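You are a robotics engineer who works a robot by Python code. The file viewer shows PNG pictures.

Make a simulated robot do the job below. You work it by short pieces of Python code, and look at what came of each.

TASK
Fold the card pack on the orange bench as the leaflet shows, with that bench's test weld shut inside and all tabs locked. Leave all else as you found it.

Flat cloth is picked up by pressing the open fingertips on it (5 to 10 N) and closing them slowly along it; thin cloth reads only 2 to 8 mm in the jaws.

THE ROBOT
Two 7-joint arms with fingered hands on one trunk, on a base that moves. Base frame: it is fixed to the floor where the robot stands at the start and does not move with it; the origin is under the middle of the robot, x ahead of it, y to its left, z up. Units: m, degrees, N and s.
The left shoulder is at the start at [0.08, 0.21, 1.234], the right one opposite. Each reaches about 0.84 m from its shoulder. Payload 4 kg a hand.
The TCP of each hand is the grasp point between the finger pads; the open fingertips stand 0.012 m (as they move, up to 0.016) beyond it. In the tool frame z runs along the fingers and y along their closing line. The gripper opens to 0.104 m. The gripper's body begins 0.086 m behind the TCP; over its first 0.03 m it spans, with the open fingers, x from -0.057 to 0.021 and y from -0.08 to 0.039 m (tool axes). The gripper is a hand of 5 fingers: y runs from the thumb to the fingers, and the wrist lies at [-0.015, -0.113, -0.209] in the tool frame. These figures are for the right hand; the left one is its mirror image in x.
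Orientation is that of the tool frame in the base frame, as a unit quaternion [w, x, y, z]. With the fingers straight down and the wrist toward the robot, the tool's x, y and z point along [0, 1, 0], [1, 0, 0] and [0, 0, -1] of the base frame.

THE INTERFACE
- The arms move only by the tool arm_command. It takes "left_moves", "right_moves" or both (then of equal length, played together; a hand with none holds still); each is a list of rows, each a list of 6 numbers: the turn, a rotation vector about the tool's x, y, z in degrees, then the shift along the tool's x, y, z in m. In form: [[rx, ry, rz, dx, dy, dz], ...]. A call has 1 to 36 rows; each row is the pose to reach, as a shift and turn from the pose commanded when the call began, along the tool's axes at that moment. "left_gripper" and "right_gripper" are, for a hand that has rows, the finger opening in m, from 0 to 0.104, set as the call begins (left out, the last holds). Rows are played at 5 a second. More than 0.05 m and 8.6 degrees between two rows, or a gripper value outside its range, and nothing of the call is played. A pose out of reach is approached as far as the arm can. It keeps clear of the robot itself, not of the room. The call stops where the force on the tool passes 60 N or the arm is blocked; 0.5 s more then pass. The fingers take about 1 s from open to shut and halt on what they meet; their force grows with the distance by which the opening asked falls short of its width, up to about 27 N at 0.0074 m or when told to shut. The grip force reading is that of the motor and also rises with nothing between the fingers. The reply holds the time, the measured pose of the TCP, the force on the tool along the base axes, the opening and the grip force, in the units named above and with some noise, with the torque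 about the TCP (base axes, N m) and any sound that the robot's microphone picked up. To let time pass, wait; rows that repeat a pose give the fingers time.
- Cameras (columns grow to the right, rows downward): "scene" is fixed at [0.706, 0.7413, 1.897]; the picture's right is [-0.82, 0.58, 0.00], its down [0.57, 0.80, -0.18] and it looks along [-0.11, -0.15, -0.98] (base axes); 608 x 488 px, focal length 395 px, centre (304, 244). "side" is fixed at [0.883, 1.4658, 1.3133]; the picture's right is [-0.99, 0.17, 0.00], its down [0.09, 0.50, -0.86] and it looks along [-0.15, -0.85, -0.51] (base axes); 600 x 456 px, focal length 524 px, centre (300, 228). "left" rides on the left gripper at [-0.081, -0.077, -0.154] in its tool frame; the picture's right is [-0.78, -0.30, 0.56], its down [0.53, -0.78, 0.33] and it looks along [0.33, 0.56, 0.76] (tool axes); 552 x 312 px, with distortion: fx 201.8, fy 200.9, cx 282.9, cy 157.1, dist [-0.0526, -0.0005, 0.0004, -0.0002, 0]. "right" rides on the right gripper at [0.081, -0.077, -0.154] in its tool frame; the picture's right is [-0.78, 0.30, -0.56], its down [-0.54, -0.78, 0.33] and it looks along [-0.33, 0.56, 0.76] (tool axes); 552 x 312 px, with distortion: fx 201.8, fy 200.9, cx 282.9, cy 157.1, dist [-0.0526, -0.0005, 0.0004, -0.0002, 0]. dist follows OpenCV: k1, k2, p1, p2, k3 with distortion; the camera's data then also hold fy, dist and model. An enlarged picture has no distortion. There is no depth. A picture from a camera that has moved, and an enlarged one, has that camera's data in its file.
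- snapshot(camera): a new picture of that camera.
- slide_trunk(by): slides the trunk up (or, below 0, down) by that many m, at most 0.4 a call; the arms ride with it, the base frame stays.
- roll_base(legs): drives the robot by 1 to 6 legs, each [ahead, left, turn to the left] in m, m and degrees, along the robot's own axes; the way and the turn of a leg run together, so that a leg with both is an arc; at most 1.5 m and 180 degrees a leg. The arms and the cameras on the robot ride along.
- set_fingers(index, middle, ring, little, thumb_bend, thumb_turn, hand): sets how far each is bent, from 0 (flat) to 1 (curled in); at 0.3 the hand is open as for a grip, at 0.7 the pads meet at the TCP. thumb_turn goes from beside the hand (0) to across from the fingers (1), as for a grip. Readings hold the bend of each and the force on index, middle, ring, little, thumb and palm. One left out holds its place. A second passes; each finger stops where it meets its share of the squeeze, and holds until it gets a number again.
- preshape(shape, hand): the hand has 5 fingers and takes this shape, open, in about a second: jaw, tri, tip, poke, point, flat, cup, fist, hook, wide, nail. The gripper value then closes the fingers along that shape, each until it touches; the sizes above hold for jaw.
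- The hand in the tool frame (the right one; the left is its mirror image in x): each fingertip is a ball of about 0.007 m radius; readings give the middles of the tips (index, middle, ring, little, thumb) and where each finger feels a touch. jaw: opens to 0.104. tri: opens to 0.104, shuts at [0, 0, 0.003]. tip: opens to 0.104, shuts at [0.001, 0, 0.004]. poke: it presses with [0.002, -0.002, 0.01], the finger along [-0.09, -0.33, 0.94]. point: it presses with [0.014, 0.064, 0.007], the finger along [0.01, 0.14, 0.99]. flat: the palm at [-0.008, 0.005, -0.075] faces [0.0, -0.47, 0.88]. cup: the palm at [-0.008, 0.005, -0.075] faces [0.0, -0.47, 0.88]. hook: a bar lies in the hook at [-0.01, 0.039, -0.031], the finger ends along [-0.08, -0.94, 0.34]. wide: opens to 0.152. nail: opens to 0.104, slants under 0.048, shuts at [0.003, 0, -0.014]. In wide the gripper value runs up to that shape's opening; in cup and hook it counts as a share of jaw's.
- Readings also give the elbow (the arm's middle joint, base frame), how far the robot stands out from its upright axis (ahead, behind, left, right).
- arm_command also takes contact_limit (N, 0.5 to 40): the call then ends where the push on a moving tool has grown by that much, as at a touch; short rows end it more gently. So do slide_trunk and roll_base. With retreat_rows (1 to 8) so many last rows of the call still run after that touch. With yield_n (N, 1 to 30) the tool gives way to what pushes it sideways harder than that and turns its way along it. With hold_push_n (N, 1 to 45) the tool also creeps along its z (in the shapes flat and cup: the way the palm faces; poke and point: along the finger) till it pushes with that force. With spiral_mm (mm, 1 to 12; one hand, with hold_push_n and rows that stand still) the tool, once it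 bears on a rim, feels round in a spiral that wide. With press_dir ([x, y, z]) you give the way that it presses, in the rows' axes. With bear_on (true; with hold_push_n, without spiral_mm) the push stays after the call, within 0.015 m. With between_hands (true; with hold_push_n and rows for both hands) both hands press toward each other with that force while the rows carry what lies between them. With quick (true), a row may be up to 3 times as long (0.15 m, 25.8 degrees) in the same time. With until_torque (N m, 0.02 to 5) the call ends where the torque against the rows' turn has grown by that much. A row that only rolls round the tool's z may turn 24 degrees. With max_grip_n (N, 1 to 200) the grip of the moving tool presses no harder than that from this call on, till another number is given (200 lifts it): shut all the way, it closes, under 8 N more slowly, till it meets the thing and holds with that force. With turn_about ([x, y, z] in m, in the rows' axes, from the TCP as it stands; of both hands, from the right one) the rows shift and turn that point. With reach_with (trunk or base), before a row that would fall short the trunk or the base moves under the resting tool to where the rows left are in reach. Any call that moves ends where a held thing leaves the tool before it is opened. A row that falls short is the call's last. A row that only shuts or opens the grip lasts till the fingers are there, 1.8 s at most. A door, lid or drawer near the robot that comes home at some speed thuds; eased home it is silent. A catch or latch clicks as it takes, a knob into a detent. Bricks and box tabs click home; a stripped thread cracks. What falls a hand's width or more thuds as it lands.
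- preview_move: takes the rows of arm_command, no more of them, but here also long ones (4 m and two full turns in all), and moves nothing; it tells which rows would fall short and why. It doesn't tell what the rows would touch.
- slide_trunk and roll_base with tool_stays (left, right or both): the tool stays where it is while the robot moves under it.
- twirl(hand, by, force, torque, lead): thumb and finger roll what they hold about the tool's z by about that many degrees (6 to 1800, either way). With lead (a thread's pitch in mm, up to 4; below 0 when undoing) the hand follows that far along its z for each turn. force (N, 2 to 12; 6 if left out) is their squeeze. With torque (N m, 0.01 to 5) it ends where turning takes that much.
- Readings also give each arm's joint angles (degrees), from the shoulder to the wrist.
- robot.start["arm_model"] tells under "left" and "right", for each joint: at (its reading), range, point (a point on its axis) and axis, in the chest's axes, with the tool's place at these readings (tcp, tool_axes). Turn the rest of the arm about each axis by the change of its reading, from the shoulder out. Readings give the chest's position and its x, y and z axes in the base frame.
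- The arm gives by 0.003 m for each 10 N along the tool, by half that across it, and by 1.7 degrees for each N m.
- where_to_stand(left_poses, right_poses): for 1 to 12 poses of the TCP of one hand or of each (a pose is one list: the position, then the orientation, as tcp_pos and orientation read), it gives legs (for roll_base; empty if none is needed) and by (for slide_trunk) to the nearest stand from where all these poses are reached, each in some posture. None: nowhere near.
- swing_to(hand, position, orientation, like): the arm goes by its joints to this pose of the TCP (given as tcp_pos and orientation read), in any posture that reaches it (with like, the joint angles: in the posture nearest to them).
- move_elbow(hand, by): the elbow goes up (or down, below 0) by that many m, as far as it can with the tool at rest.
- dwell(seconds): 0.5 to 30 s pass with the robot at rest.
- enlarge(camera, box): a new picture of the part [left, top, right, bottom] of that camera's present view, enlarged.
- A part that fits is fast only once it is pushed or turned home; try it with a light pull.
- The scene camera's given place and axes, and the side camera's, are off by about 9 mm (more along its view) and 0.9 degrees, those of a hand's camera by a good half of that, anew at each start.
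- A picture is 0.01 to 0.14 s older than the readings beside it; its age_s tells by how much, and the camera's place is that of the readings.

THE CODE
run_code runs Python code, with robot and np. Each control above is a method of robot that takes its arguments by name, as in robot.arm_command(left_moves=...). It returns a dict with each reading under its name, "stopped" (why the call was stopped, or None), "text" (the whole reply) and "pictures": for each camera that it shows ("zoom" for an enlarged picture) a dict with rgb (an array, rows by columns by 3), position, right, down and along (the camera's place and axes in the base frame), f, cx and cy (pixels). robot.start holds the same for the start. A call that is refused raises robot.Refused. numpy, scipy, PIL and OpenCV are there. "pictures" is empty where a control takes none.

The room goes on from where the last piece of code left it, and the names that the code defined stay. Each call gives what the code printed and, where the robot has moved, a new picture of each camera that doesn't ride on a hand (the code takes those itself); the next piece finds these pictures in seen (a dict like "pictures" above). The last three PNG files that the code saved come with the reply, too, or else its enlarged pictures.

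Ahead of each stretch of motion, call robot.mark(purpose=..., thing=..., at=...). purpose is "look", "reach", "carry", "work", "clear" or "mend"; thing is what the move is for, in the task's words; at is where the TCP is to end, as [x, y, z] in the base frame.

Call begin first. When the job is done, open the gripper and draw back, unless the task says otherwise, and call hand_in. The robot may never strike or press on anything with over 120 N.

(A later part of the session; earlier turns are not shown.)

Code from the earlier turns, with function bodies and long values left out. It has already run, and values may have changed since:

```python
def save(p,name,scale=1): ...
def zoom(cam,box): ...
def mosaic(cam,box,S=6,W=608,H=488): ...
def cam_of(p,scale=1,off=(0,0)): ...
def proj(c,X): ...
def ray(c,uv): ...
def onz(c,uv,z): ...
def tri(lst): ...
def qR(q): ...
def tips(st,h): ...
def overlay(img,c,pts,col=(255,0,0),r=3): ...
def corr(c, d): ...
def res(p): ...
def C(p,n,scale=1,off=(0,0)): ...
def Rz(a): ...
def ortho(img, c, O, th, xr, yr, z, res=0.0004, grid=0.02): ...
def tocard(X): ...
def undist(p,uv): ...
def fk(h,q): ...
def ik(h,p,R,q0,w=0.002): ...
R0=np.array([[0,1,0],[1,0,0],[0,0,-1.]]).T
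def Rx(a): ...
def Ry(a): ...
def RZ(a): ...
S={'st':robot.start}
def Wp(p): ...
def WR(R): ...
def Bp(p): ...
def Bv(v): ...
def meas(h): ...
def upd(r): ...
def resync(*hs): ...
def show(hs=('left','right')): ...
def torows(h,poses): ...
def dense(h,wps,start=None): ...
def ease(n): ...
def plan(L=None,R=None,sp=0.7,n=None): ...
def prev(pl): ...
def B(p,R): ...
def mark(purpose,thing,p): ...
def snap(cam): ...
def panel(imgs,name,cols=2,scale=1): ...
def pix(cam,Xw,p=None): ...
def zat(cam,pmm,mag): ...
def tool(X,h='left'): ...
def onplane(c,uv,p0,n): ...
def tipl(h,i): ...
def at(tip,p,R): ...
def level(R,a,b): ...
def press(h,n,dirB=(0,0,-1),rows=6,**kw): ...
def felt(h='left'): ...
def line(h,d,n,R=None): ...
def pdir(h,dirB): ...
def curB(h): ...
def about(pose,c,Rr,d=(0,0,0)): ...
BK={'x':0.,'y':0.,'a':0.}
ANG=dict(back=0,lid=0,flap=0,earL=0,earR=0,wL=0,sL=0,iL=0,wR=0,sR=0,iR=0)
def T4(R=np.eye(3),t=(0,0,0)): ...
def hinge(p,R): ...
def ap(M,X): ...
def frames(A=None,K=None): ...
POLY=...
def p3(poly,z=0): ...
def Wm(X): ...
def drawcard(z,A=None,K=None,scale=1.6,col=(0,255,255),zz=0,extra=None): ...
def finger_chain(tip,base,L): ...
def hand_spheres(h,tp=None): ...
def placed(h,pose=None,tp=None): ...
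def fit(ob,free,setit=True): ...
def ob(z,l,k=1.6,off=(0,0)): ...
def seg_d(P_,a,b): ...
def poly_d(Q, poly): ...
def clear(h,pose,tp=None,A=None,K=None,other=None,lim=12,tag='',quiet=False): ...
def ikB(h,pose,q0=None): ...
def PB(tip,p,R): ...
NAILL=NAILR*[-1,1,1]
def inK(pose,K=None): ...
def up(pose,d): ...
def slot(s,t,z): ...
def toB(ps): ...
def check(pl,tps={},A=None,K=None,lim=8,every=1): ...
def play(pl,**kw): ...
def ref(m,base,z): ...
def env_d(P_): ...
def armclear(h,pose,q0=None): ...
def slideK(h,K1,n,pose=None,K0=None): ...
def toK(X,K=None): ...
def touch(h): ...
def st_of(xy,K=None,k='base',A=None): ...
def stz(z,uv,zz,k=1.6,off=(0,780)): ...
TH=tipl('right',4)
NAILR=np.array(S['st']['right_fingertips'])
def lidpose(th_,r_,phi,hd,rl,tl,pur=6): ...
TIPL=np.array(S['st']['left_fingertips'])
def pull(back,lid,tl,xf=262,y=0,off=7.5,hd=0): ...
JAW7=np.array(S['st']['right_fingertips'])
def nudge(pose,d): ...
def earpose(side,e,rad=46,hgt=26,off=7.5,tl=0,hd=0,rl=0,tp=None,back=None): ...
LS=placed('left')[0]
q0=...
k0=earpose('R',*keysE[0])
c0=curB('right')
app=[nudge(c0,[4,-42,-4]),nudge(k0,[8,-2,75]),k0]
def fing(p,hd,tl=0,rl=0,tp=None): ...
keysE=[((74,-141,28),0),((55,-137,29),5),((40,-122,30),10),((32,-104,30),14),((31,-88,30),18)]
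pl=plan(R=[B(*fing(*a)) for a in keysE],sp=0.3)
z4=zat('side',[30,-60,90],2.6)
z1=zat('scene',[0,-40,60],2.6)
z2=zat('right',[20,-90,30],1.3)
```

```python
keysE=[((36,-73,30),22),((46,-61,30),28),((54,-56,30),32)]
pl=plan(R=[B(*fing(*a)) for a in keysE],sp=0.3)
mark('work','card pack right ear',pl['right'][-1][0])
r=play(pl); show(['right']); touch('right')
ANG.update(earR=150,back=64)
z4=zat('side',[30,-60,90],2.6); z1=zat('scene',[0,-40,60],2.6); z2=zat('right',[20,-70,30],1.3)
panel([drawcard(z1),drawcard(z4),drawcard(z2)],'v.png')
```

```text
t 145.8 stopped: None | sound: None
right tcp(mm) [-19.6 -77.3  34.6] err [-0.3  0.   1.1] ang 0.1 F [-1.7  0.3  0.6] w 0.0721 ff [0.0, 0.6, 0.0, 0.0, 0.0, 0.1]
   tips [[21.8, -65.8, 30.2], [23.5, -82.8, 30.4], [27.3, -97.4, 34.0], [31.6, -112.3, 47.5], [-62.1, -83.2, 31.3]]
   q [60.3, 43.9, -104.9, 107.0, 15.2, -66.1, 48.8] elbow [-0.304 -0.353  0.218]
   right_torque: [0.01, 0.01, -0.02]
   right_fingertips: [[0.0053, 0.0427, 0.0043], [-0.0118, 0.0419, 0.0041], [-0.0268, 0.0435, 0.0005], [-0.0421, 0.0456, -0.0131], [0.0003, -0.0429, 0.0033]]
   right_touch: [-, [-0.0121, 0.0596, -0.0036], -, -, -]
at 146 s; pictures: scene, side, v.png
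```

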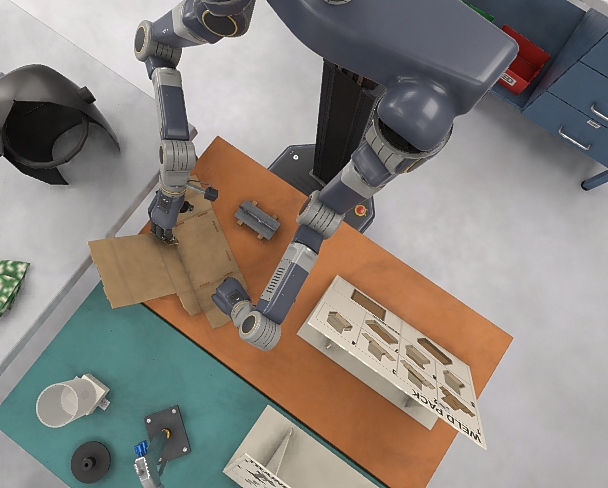

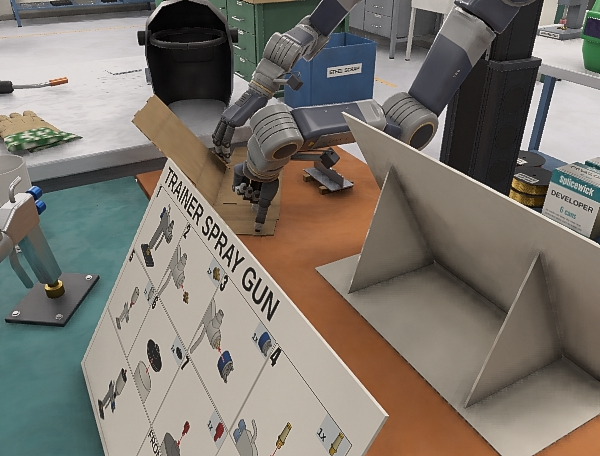

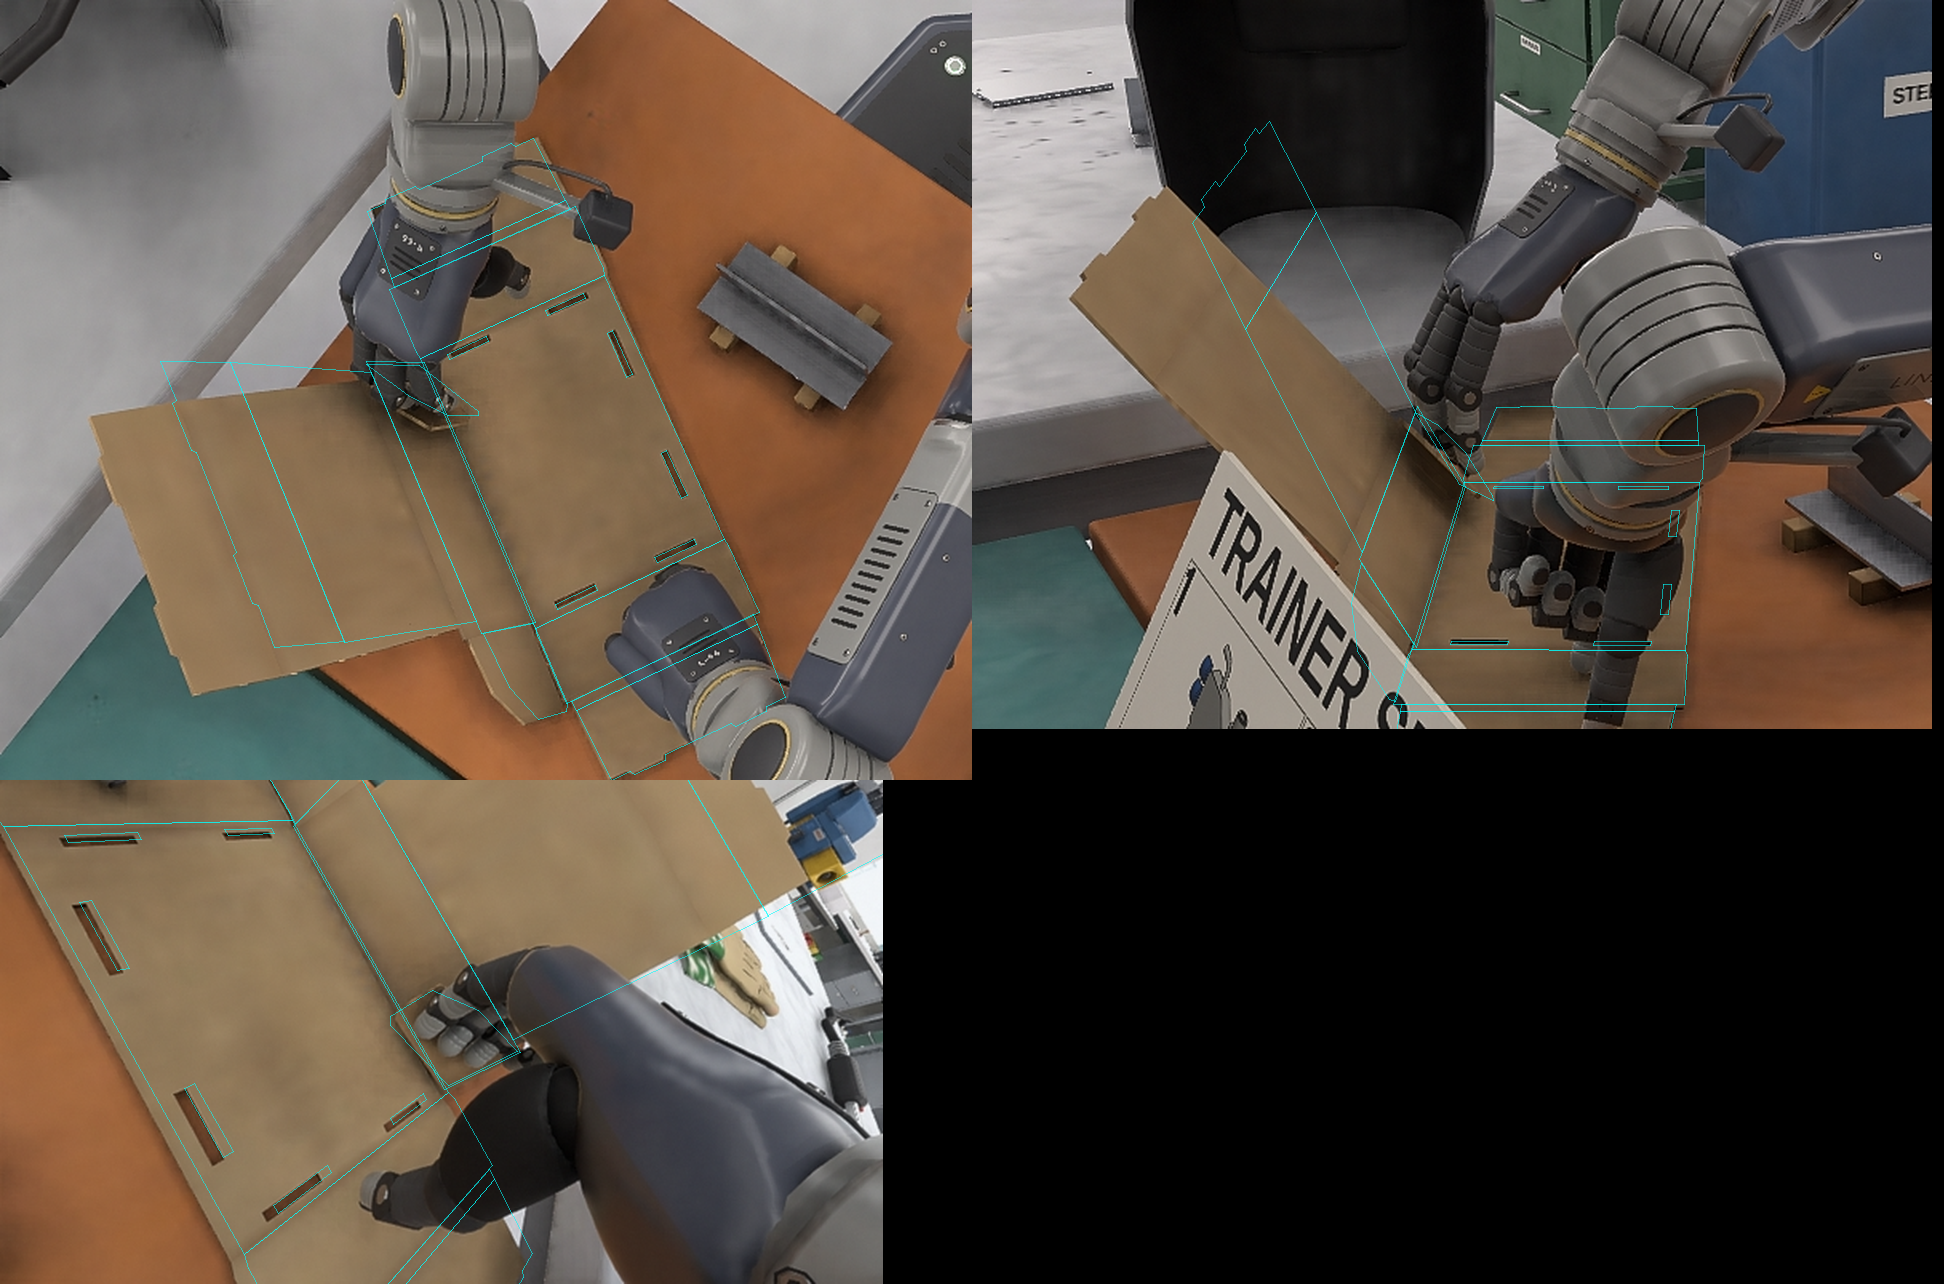

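```python
fit(ob(z4,[((1167,186),'flap',(291,-84.2)),((1072,294),'flap',(291,84.2))],off=(972,0))+ob(z1,[((192,694),'flap',(291,84.2)),((91,416),'flap',(291,-84.2)),((526,724),'earL',(101.6,157))]),['back','lid'])
r=upd(robot.dwell(seconds=8)); show(['right']); touch('right')
keysE=[((42,-66,30),26),((33,-82,30),20),((32,-104,30),15),((38,-124,32),12),((48,-146,40),12)]
pl=plan(R=[B(*fing(*a)) for a in keysE],sp=0.4)
mark('clear','card pack right ear',pl['right'][-1][0])
r=play(pl); show(['right']); touch('right')
ANG.update(earR=80,back=58)
z4=zat('side',[30,-60,90],2.6); z1=zat('scene',[0,-40,60],2.6); z2=zat('right',[20,-90,30],1.3)
panel([drawcard(z1),drawcard(z4),drawcard(z2)],'v.png')
```

```text
{'back': np.float64(48.5), 'lid': np.float64(3.1)} res [-1.1  0.1  1.5  1.3  4.5  1.9 -0.1  2.   1.5  0.7]
t 153.8 stopped: None | sound: None
right tcp(mm) [-19.6 -77.5  34.5] err [-0.2 -0.2  1. ] ang 0.1 F [-0.6 -0.9  0.4] w 0.0723 ff [0.0, 0.6, 0.1, 0.0, 0.0, 0.0]
   tips [[21.9, -66.1, 30.1], [24.2, -82.4, 30.4], [27.3, -97.7, 33.9], [31.6, -112.6, 47.4], [-62.1, -83.3, 31.2]]
   q [60.4, 43.9, -104.9, 107.0, 15.2, -66.1, 48.8] elbow [-0.308 -0.35   0.219]
   right_mean force: [-0.46, -0.19, 0.38]
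   right_torque: [0.0, 0.0, 0.01]
   right_fingertips: [[0.0053, 0.0427, 0.0043], [-0.0112, 0.0426, 0.004], [-0.0268, 0.0435, 0.0005], [-0.0421, 0.0456, -0.0131], [0.0003, -0.0429, 0.0033]]
   right_touch: [-, [-0.0108, 0.0603, -0.0042], -, -, -]
t 156.1 stopped: None | sound: None
right tcp(mm) [ -63.2 -142.4   44.5] err [-0.6  0.3  1. ] ang 0.1 F [-0.6 -0.2 -0.2] w 0.0724 ff [0.0, 0.0, 0.1, 0.0, 0.0, 0.0]
   tips [[-20.9, -145.3, 40.3], [-23.7, -162.0, 40.4], [-26.0, -177.4, 43.9], [-27.0, -192.9, 57.4], [-105.1, -133.4, 41.2]]
   q [77.5, 42.3, -115.1, 117.3, 5.4, -76.6, 62.7] elbow [-0.365 -0.364  0.211]
   right_torque: [0.0, 0.03, 0.02]
   right_fingertips: [[0.0057, 0.042, 0.0041], [-0.0112, 0.0426, 0.004], [-0.0268, 0.0435, 0.0005], [-0.0421, 0.0456, -0.0131], [0.0003, -0.0429, 0.0033]]
at 156 s; pictures: scene, side, v.png
```

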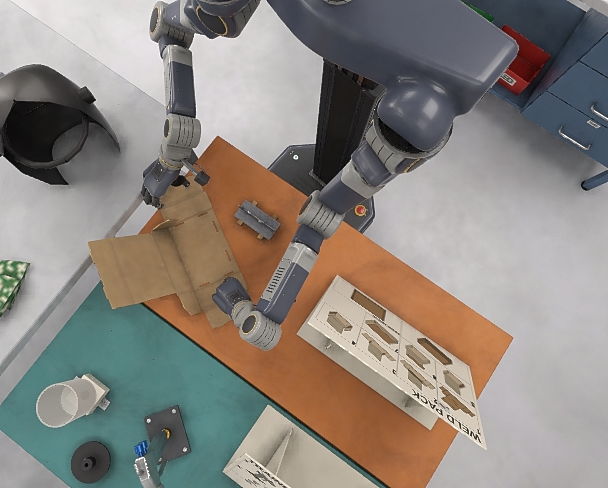

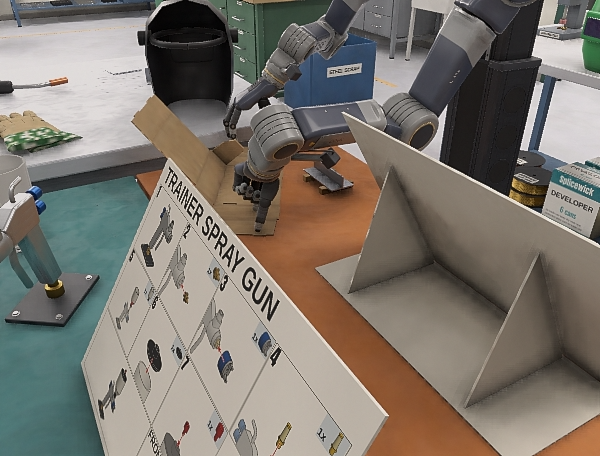

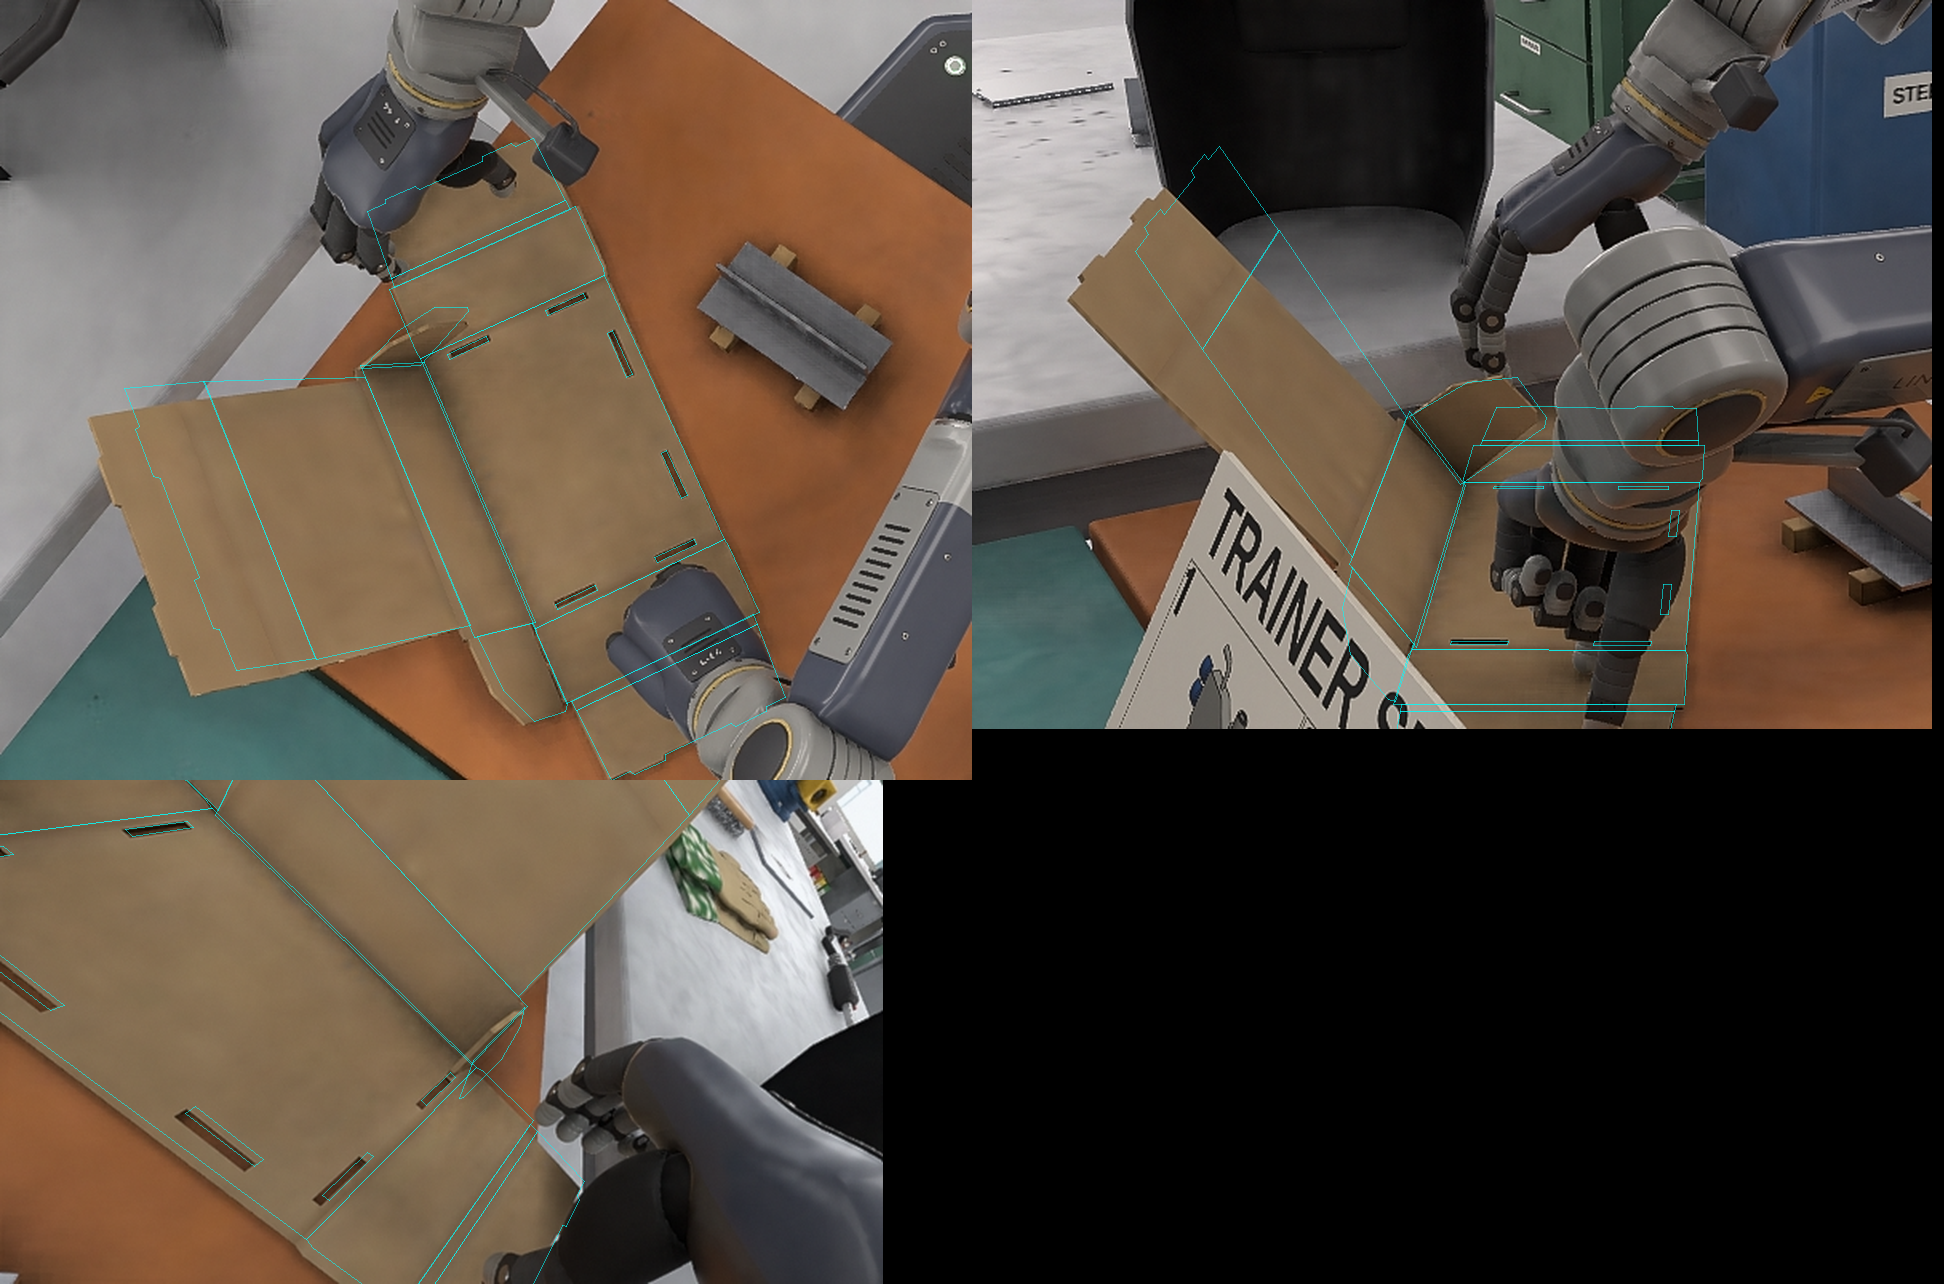

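```python
ANG.update(back=48.3,lid=3.1)
fit(ob(z1,[((466,322),'earR',(73.5,-157)),((436,321),'earR',(101.6,-157))])+ob(z4,[((1537,428),'earR',(73.5,-157)),((1500,380),'earR',(101.6,-157))],off=(972,0)),['earR'])
def jawtips(w,m=1):
    y=w/2+0.007; t=np.array([[0.0057,y,0.004],[-0.011,y,0.004],[-0.027,y+0.001,0.0005],[-0.0425,y+0.003,-0.013],[0.0003,-y-0.0008,0.0033]]); return t*[m,1,1]
def hs(b,r_,y,dl,rel=0,yaw=0,off=7.5,w=0.05,lid=None):
    lid=ANG['lid'] if lid is None else lid
    M=frames(dict(back=b,lid=lid),dict(x=0,y=0,a=0))['lid']
    return inK(PB(jawtips(w)[0]*1000,ap(M,(66.5+r_,y,-2.7-off)),Ry(90-b-lid-rel)@RZ(-yaw)@Rx(90-dl)@R0))
LS=placed('left')[0]
for a in[(48,100,-100,35,20,10,14),(48,100,-76,35,20,10,9),(48,100,-76,40,20,15,9),(48,100,-100,40,20,20,14),(48,100,-76,40,20,20,9),(65,95,-72,32,12,12,8),(80,85,-55,25,4,4,8),(88,74,-35,22,0,0,8)]:
    ps=hs(*a); clear('right',ps,jawtips(0.05),A=dict(back=a[0]),other=LS,lim=10,tag=str(a)); print('    ',armclear('right',ps,[40,20,-40,90,50,-60,0]))
```

```text
{'earR': np.float64(92.2)} res [-2.7  2.5 -7.6  5.9 -3.5 -9.2 -3.1 -1.6]
(48, 100, -100, 35, 20, 10, 14) {'slab:f3': 5.0, 'slab:f2': 8.7}
     (array([ 43.,   9., -33.,  96.,  31., -63.,  47.]), np.float64(0.0), array([-382., -187.,  130.]), array([ -99., -234.,  221.]), {})
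(48, 100, -76, 35, 20, 10, 9) {'lid:f0tip': 2.0, 'lid:f0': 2.4, 'lid:f1tip': 5.1}
     (array([ 40.,   9., -34.,  97.,  28., -61.,  52.]), np.float64(0.0), array([-378., -189.,  130.]), array([ -93., -210.,  225.]), {})
(48, 100, -76, 40, 20, 15, 9) {'lid:f0': 1.2, 'lid:f0tip': 1.7, 'lid:f1tip': 3.8, 'lid:f2tip': 9.8}
     (array([ 35.,  12., -35.,  99.,  17., -66.,  62.]), np.float64(0.0), array([-366., -194.,  132.]), array([ -87., -185.,  243.]), {})
(48, 100, -100, 40, 20, 20, 14) {}
     (array([ 36.,  10., -35., 100.,  13., -66.,  65.]), np.float64(0.0), array([-375., -189.,  130.]), array([ -96., -189.,  243.]), {})
(48, 100, -76, 40, 20, 20, 9) {'lid:f0': 0.2, 'lid:f0tip': 1.2, 'lid:f1tip': 2.9, 'lid:f2tip': 8.1, 'lid:f1': 9.6}
     (array([ 32.,  11., -36., 100.,  10., -66.,  70.]), np.float64(0.0), array([-366., -192.,  131.]), array([ -90., -166.,  247.]), {})
(65, 95, -72, 32, 12, 12, 8) {'lid:f0tip': 1.0, 'lid:f1tip': 2.1, 'lid:f0': 2.4, 'lid:f2tip': 4.3, 'lid:f1': 8.9}
     (array([ 46.,  -4., -38., 104.,  24., -50.,  44.]), np.float64(0.0), array([-431., -141.,  131.]), array([-143., -183.,  207.]), {})
(80, 85, -55, 25, 4, 4, 8) {'lid:f0tip': 1.0, 'lid:f1tip': 1.6, 'lid:f2tip': 2.8, 'back:f3tip': 3.5, 'back:f2tip': 3.6, 'earR:f3tip': 4.7, 'lid:f3tip': 5.4, 'lid:f0': 5.6, 'back:f3': 6.2, 'earR:f3': 6.8, 'lid:f2': 9.3}
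     (array([ 47., -11., -33., 100.,  51., -44.,  12.]), np.float64(0.0), array([-455., -111.,  138.]), array([-166., -191.,  161.]), {})
(88, 74, -35, 22, 0, 0, 8) {'lid:f1tip': 1.0, 'lid:f0tip': 1.0, 'back:f3': 1.7, 'back:f2tip': 2.4, 'lid:f0': 2.6, 'back:f1tip': 2.8, 'earR:f3': 2.8, 'back:f3tip': 4.6, 'lid:f2tip': 5.0, 'lid:f3': 6.2, 'lid:f1': 9.3}
     (array([ 46., -12., -33.,  95.,  64., -42.,  -3.]), np.float64(0.0), array([-457., -110.,  139.]), array([-166., -185.,  131.]), {})
at 156 s; pictures: none, as the robot has not moved
```

```python
import inspect
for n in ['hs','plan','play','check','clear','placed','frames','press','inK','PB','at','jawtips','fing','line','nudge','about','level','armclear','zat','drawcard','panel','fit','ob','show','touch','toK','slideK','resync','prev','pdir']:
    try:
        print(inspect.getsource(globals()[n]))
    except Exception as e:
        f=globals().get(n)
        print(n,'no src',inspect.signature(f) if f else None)
print(BK,ANG)
show('left');show('right')
```

```text
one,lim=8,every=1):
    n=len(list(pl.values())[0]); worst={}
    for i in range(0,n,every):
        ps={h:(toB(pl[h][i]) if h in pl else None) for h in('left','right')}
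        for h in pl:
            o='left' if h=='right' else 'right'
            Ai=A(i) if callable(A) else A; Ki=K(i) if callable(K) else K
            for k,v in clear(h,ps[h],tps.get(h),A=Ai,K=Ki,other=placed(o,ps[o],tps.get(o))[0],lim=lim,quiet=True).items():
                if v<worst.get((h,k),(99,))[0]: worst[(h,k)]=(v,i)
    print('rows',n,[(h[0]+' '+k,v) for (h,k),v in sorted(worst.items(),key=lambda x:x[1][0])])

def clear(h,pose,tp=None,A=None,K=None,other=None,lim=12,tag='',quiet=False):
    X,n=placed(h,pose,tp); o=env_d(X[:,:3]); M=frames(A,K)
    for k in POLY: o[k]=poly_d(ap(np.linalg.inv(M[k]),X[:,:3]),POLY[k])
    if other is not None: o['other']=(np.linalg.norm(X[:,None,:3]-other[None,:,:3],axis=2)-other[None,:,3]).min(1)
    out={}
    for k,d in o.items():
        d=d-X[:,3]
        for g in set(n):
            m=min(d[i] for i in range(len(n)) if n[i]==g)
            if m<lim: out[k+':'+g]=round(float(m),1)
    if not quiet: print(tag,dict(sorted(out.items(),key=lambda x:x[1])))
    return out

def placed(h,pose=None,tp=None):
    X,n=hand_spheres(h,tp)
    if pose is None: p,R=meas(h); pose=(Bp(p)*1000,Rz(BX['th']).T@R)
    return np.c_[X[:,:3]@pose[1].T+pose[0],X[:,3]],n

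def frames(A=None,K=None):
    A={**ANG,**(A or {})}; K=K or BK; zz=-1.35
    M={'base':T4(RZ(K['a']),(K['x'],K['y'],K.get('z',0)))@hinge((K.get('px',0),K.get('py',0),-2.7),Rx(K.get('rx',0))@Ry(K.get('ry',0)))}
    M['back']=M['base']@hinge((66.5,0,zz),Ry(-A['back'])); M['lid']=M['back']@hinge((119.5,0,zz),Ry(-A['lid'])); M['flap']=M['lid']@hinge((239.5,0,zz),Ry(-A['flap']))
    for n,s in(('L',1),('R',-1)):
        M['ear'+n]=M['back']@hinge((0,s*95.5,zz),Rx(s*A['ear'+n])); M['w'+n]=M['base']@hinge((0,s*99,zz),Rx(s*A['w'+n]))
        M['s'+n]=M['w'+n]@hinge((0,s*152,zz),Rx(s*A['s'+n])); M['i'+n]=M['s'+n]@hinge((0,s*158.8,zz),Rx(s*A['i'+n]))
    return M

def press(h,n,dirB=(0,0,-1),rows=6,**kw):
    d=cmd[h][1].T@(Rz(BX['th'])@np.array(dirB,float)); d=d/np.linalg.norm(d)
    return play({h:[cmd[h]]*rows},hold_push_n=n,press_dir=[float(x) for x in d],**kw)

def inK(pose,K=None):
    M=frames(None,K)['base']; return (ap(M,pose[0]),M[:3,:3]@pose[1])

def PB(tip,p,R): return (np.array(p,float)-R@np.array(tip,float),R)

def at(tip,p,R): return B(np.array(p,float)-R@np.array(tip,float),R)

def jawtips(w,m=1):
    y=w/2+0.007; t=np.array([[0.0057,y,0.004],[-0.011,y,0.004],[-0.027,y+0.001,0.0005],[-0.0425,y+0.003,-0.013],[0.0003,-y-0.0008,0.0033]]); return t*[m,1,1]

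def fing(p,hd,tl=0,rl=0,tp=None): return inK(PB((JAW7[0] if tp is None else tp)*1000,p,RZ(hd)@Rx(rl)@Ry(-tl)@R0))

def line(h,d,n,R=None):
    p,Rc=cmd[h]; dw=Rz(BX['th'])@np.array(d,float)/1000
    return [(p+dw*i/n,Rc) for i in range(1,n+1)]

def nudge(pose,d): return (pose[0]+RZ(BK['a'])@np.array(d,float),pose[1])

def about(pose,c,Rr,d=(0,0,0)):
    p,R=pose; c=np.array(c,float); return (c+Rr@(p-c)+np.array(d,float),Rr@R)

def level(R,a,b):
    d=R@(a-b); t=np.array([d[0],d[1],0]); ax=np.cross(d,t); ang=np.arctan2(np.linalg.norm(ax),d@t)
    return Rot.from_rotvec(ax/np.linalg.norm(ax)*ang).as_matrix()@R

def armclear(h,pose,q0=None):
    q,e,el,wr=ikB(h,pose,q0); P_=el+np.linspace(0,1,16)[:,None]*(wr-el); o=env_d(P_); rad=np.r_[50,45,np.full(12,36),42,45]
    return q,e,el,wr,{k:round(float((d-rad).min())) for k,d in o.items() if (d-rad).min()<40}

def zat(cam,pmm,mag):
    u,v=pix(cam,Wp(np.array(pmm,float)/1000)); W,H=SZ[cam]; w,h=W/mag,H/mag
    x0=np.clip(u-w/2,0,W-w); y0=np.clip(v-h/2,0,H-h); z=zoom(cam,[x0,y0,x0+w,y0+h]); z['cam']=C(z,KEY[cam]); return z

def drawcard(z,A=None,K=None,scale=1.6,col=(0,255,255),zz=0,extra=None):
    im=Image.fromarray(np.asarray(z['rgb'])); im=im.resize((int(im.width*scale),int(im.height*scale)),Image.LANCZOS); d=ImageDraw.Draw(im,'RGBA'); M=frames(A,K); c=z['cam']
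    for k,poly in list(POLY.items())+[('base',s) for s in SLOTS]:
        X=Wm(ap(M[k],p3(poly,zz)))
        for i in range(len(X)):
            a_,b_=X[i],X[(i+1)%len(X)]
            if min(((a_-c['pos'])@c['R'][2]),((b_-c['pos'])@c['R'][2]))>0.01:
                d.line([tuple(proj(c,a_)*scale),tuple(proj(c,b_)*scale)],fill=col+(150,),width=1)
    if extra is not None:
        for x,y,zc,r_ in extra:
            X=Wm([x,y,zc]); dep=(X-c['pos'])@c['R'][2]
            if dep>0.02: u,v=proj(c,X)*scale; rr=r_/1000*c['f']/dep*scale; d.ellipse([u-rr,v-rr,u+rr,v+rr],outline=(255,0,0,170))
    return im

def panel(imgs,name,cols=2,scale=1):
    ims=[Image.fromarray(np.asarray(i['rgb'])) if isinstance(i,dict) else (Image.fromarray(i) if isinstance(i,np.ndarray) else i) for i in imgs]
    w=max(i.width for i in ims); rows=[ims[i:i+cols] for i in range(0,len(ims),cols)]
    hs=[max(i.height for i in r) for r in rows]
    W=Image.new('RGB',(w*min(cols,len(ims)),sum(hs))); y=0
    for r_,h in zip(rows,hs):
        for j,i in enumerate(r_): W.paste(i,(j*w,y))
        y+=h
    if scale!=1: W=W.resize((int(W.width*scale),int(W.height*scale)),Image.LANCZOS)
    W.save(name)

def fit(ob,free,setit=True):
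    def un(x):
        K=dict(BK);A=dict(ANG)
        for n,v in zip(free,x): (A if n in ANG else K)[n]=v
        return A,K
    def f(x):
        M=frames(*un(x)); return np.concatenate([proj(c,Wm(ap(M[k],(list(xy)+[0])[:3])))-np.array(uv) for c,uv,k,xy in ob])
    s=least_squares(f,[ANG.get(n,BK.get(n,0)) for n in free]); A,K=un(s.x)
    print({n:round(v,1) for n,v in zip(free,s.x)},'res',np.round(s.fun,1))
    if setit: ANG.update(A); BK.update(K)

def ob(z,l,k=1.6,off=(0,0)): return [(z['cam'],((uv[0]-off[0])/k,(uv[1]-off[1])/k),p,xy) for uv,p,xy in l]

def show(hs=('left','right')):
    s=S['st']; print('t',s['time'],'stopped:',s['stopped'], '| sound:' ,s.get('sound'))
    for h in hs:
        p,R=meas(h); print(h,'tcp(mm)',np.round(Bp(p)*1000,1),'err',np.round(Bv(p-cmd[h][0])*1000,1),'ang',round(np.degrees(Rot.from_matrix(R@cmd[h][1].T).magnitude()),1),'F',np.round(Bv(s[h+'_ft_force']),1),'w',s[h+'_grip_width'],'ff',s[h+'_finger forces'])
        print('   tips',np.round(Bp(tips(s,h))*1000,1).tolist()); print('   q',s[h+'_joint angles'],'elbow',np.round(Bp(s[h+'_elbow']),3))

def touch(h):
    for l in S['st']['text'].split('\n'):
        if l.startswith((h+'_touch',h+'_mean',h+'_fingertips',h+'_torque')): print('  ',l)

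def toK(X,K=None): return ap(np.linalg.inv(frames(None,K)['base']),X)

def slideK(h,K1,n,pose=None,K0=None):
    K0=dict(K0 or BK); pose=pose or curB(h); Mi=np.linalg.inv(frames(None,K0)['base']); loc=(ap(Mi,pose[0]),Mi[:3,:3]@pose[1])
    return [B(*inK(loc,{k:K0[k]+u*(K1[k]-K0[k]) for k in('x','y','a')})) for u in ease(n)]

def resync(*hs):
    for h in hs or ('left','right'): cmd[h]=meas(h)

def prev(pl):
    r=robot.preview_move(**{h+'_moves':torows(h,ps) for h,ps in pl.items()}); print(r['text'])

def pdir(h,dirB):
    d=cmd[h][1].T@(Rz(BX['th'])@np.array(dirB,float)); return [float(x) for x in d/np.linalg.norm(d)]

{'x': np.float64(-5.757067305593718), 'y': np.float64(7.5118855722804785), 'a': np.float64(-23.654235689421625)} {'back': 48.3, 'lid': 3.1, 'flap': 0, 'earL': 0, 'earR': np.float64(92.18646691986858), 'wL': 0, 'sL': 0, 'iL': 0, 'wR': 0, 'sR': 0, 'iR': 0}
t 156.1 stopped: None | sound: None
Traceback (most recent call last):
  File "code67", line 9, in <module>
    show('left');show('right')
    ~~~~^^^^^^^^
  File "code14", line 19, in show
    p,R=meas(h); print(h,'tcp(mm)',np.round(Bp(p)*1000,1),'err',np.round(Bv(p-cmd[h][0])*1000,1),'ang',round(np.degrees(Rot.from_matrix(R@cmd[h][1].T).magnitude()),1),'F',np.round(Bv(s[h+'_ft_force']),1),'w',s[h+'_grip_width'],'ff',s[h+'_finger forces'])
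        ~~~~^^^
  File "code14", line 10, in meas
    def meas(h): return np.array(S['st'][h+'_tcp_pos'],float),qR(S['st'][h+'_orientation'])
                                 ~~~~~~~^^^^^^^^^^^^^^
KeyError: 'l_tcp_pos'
at 156 s; pictures: none, as the robot has not moved
```

```python
print(POLY); print(NAILL, NAILR, TIPL, TH)
show()
```

```text
{'base': [(-66.5, -99), (66.5, -99), (66.5, 99), (-66.5, 99)], 'back': [(66.5, -95.5), (119.5, -95.5), (119.5, 95.5), (66.5, 95.5)], 'lid': [(119.5, -87.3), (239.5, -87.3), (239.5, 87.3), (119.5, 87.3)], 'flap': [(239.5, -87), (291, -84.2), (291, -60.5), (294.2, -59), (294.2, -31), (291, -29.5), (291, 29.5), (294.2, 31), (294.2, 59), (291, 60.5), (291, 84.2), (239.5, 87)], 'earL': [(69.3, 95.5), (117.5, 95.5), (114.7, 132.6), (101.6, 157), (73.5, 157), (69.3, 152.6)], 'wL': [(-66.5, 99), (66.5, 99), (67.7, 104), (67.7, 152), (-67.7, 152), (-67.7, 104)], 'sL': [(-64, 152), (64, 152), (63.5, 158.8), (-63.5, 158.8)], 'iL': [(-63.5, 158.8), (63.5, 158.8), (60.6, 209), (47.5, 209), (46, 212), (24.5, 212), (23, 209), (-23, 209), (-24.5, 212), (-46, 212), (-47.5, 209), (-60.6, 209)], 'earR': [(69.3, -95.5), (117.5, -95.5), (114.7, -132.6), (101.6, -157), (73.5, -157), (69.3, -152.6)], 'wR': [(-66.5, -99), (66.5, -99), (67.7, -104), (67.7, -152), (-67.7, -152), (-67.7, -104)], 'sR': [(-64, -152), (64, -152), (63.5, -158.8), (-63.5, -158.8)], 'iR': [(-63.5, -158.8), (63.5, -158.8), (60.6, -209), (47.5, -209), (46, -212), (24.5, -212), (23, -209), (-23, -209), (-24.5, -212), (-46, -212), (-47.5, -209), (-60.6, -209)]}
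[[-0.001   0.0292 -0.0139]
 [ 0.0091 -0.0034 -0.0471]
 [ 0.0246 -0.0071 -0.0549]
 [ 0.0361 -0.0078 -0.0617]
 [-0.001  -0.0316 -0.0136]] [[ 0.0009  0.0295 -0.0137]
 [-0.0096 -0.0036 -0.0465]
 [-0.0251 -0.0067 -0.0548]
 [-0.0358 -0.0074 -0.0624]
 [ 0.0011 -0.0304 -0.015 ]] [[ 0.      0.037   0.0038]
 [ 0.0084 -0.0043 -0.0477]
 [ 0.0252 -0.0064 -0.0558]
 [ 0.0362 -0.0085 -0.0624]
 [ 0.     -0.038   0.003 ]] [  1.1 -30.4 -15. ]
t 156.1 stopped: None | sound: None
left tcp(mm) [ 33.9 166.1  11.1] err [-1.7  0.3  8.7] ang 0.8 F [-0.6  0.7 13.6] w 0.0596 ff [3.3, 0.0, 0.1, 0.1, 11.1, 0.1]
   tips [[24.4, 130.4, 6.3], [33.1, 170.8, 59.4], [48.2, 170.3, 70.8], [57.4, 168.4, 79.8], [45.2, 202.5, 8.1]]
   q [-16.0, 32.8, 31.5, 67.5, 22.3, -102.7, -116.4] elbow [-0.25   0.211  0.168]
right tcp(mm) [ -63.2 -142.4   44.5] err [-0.6  0.3  1. ] ang 0.1 F [-0.6 -0.2 -0.2] w 0.0724 ff [0.0, 0.0, 0.1, 0.0, 0.0, 0.0]
   tips [[-20.9, -145.3, 40.3], [-23.7, -162.0, 40.4], [-26.0, -177.4, 43.9], [-27.0, -192.9, 57.4], [-105.1, -133.4, 41.2]]
   q [77.5, 42.3, -115.1, 117.3, 5.4, -76.6, 62.7] elbow [-0.365 -0.364  0.211]
at 156 s; pictures: none, as the robot has not moved
```

```python
z1=zat('scene',(20,0,30),2.6); z2=zat('side',(20,0,40),2.6)
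panel([drawcard(z1),drawcard(z2)],'v.png',cols=2)
s1=snap('scene'); s2=snap('side'); s3=snap('right'); s4=snap('left')
panel([s1,s2,s3,s4],'w.png',cols=2,scale=1.4)
```

```text
at 156 s; pictures: v.png, w.png
```

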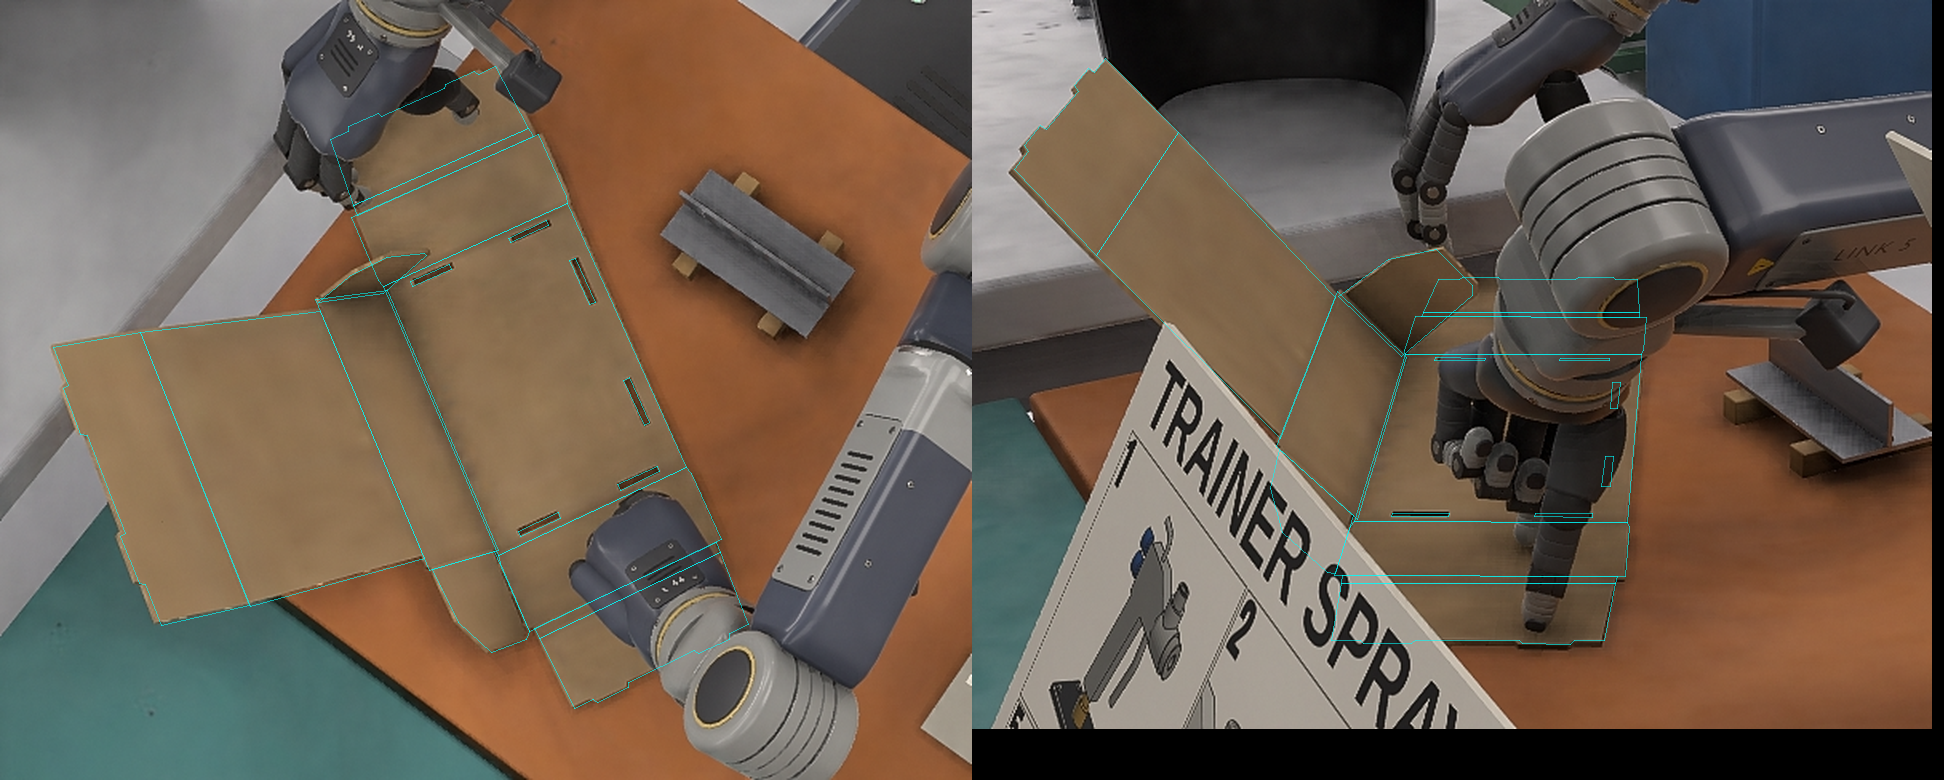

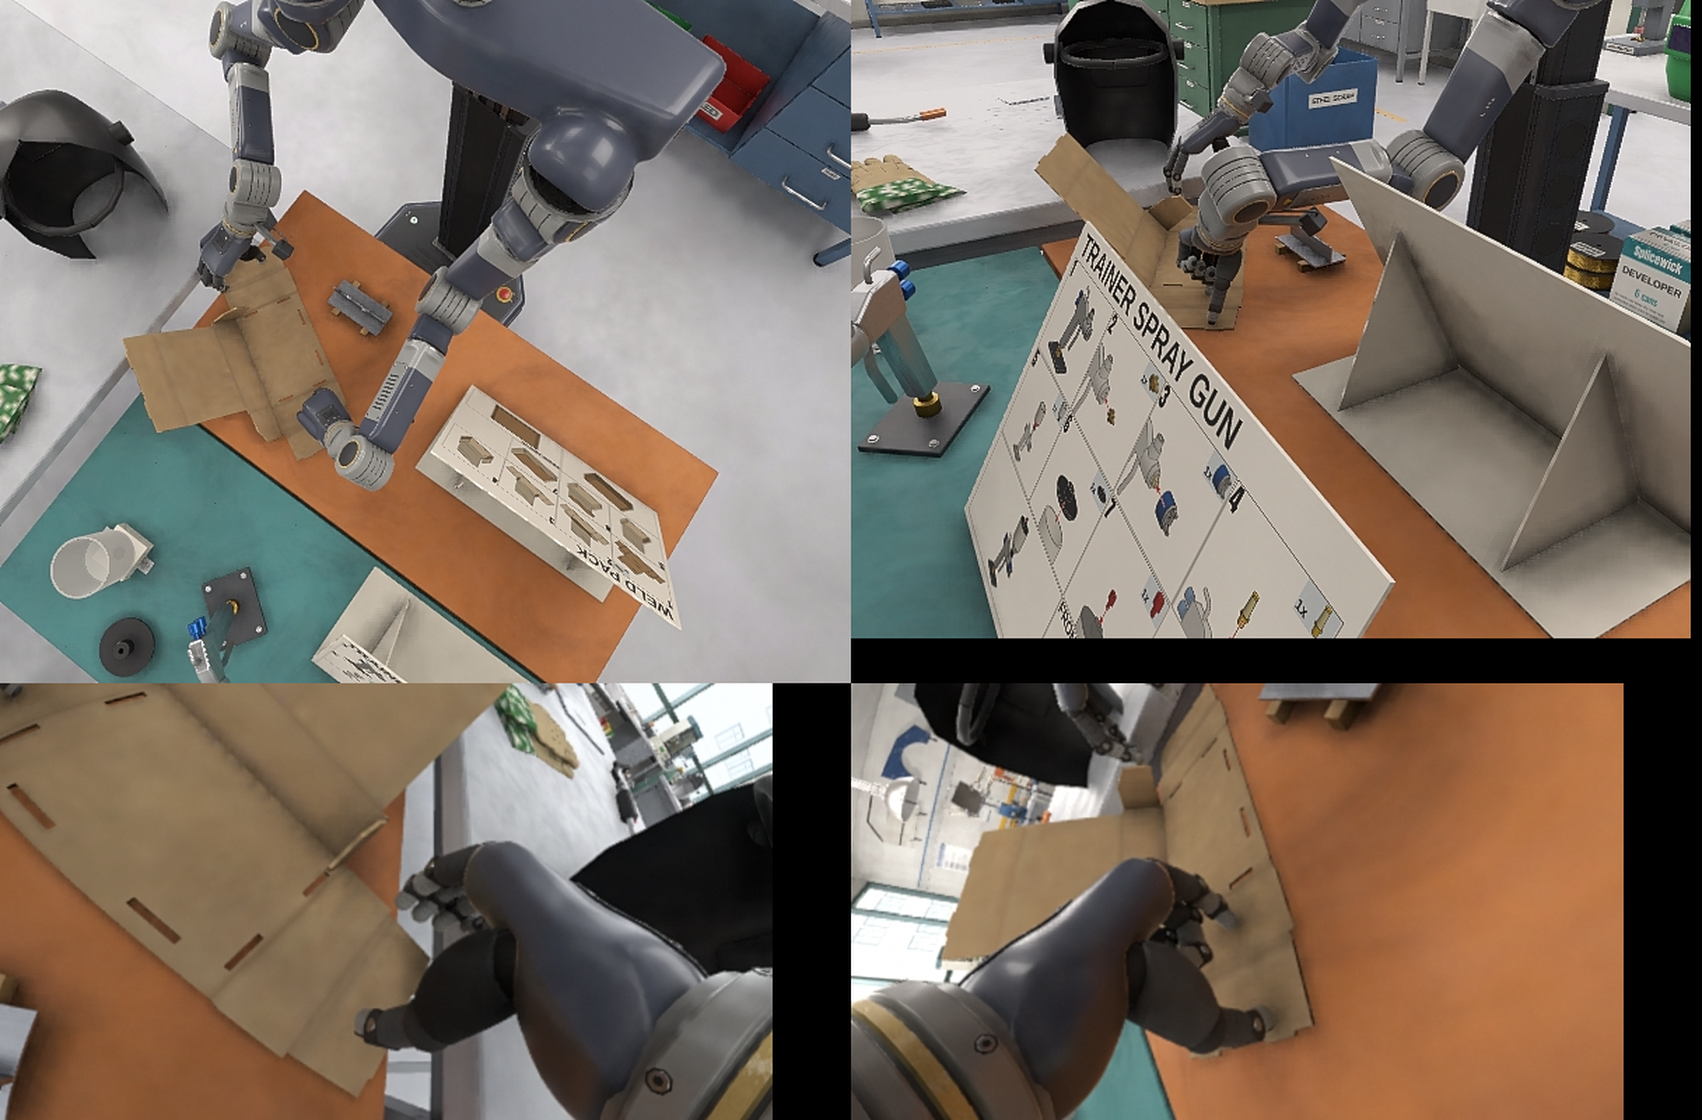

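```python
kf=[(48,100,-100,40,20,20,14),(48,100,-76,40,20,15,9),(65,95,-72,32,12,12,8),(80,85,-55,25,4,4,8),(88,74,-35,22,0,0,8)]
tp=jawtips(0.05)
q=None
for k in kf:
    P_=hs(*k); q,e,el,wr,o=armclear('right',P_,q)
    print(k,np.round(P_[0]),q,e,el,wr,o); clear('right',P_,tp,A=dict(back=k[0]),other=placed('left')[0],lim=8)
print(curB('right'))
```

```text
(48, 100, -100, 40, 20, 20, 14) [  59. -125.   74.] [ 70.  31. -86. 100.  21. -59.  90.] 0.0 [-362. -309.  170.] [ -96. -189.  243.] {}
 {}
(48, 100, -76, 40, 20, 15, 9) [  63. -104.   77.] [ 66.  33. -85.  99.  26. -57.  87.] 0.0 [-350. -315.  176.] [ -87. -185.  243.] {}
 {'lid:f0': 1.2, 'lid:f0tip': 1.7, 'lid:f1tip': 3.8}
(65, 95, -72, 32, 12, 12, 8) [ 39. -90.  85.] [  89.   29. -109.  104.   17.  -37.   89.] 0.0 [-412. -312.  170.] [-143. -183.  208.] {}
 {'lid:f0tip': 1.0, 'lid:f1tip': 2.1, 'lid:f0': 2.4, 'lid:f2tip': 4.3}
(80, 85, -55, 25, 4, 4, 8) [ 22. -69.  80.] [  96.   34. -121.  100.   18.  -14.   88.] 0.0 [-430. -332.  185.] [-166. -191.  161.] {}
 {'lid:f0tip': 1.0, 'lid:f1tip': 1.6, 'lid:f2tip': 2.8, 'back:f3tip': 3.5, 'back:f2tip': 3.6, 'earR:f3tip': 4.7, 'lid:f3tip': 5.4, 'lid:f0': 5.6, 'back:f3': 6.2, 'earR:f3': 6.8}
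(88, 74, -35, 22, 0, 0, 8) [ 19. -48.  68.] [  94.   33. -124.   95.   17.   -3.   87.] 0.0 [-424. -331.  183.] [-166. -185.  131.] {}
 {'lid:f1tip': 1.0, 'lid:f0tip': 1.0, 'back:f3': 1.7, 'back:f2tip': 2.4, 'lid:f0': 2.6, 'back:f1tip': 2.8, 'earR:f3': 2.8, 'back:f3tip': 4.6, 'lid:f2tip': 5.0, 'lid:f3': 6.2}
(array([ -62.5753, -142.6965,   43.5   ]), array([[ 0.202 ,  0.9794,  0.    ],
       [ 0.9794, -0.202 ,  0.    ],
       [ 0.    ,  0.    , -1.    ]]))
at 156 s; pictures: none, as the robot has not moved
```

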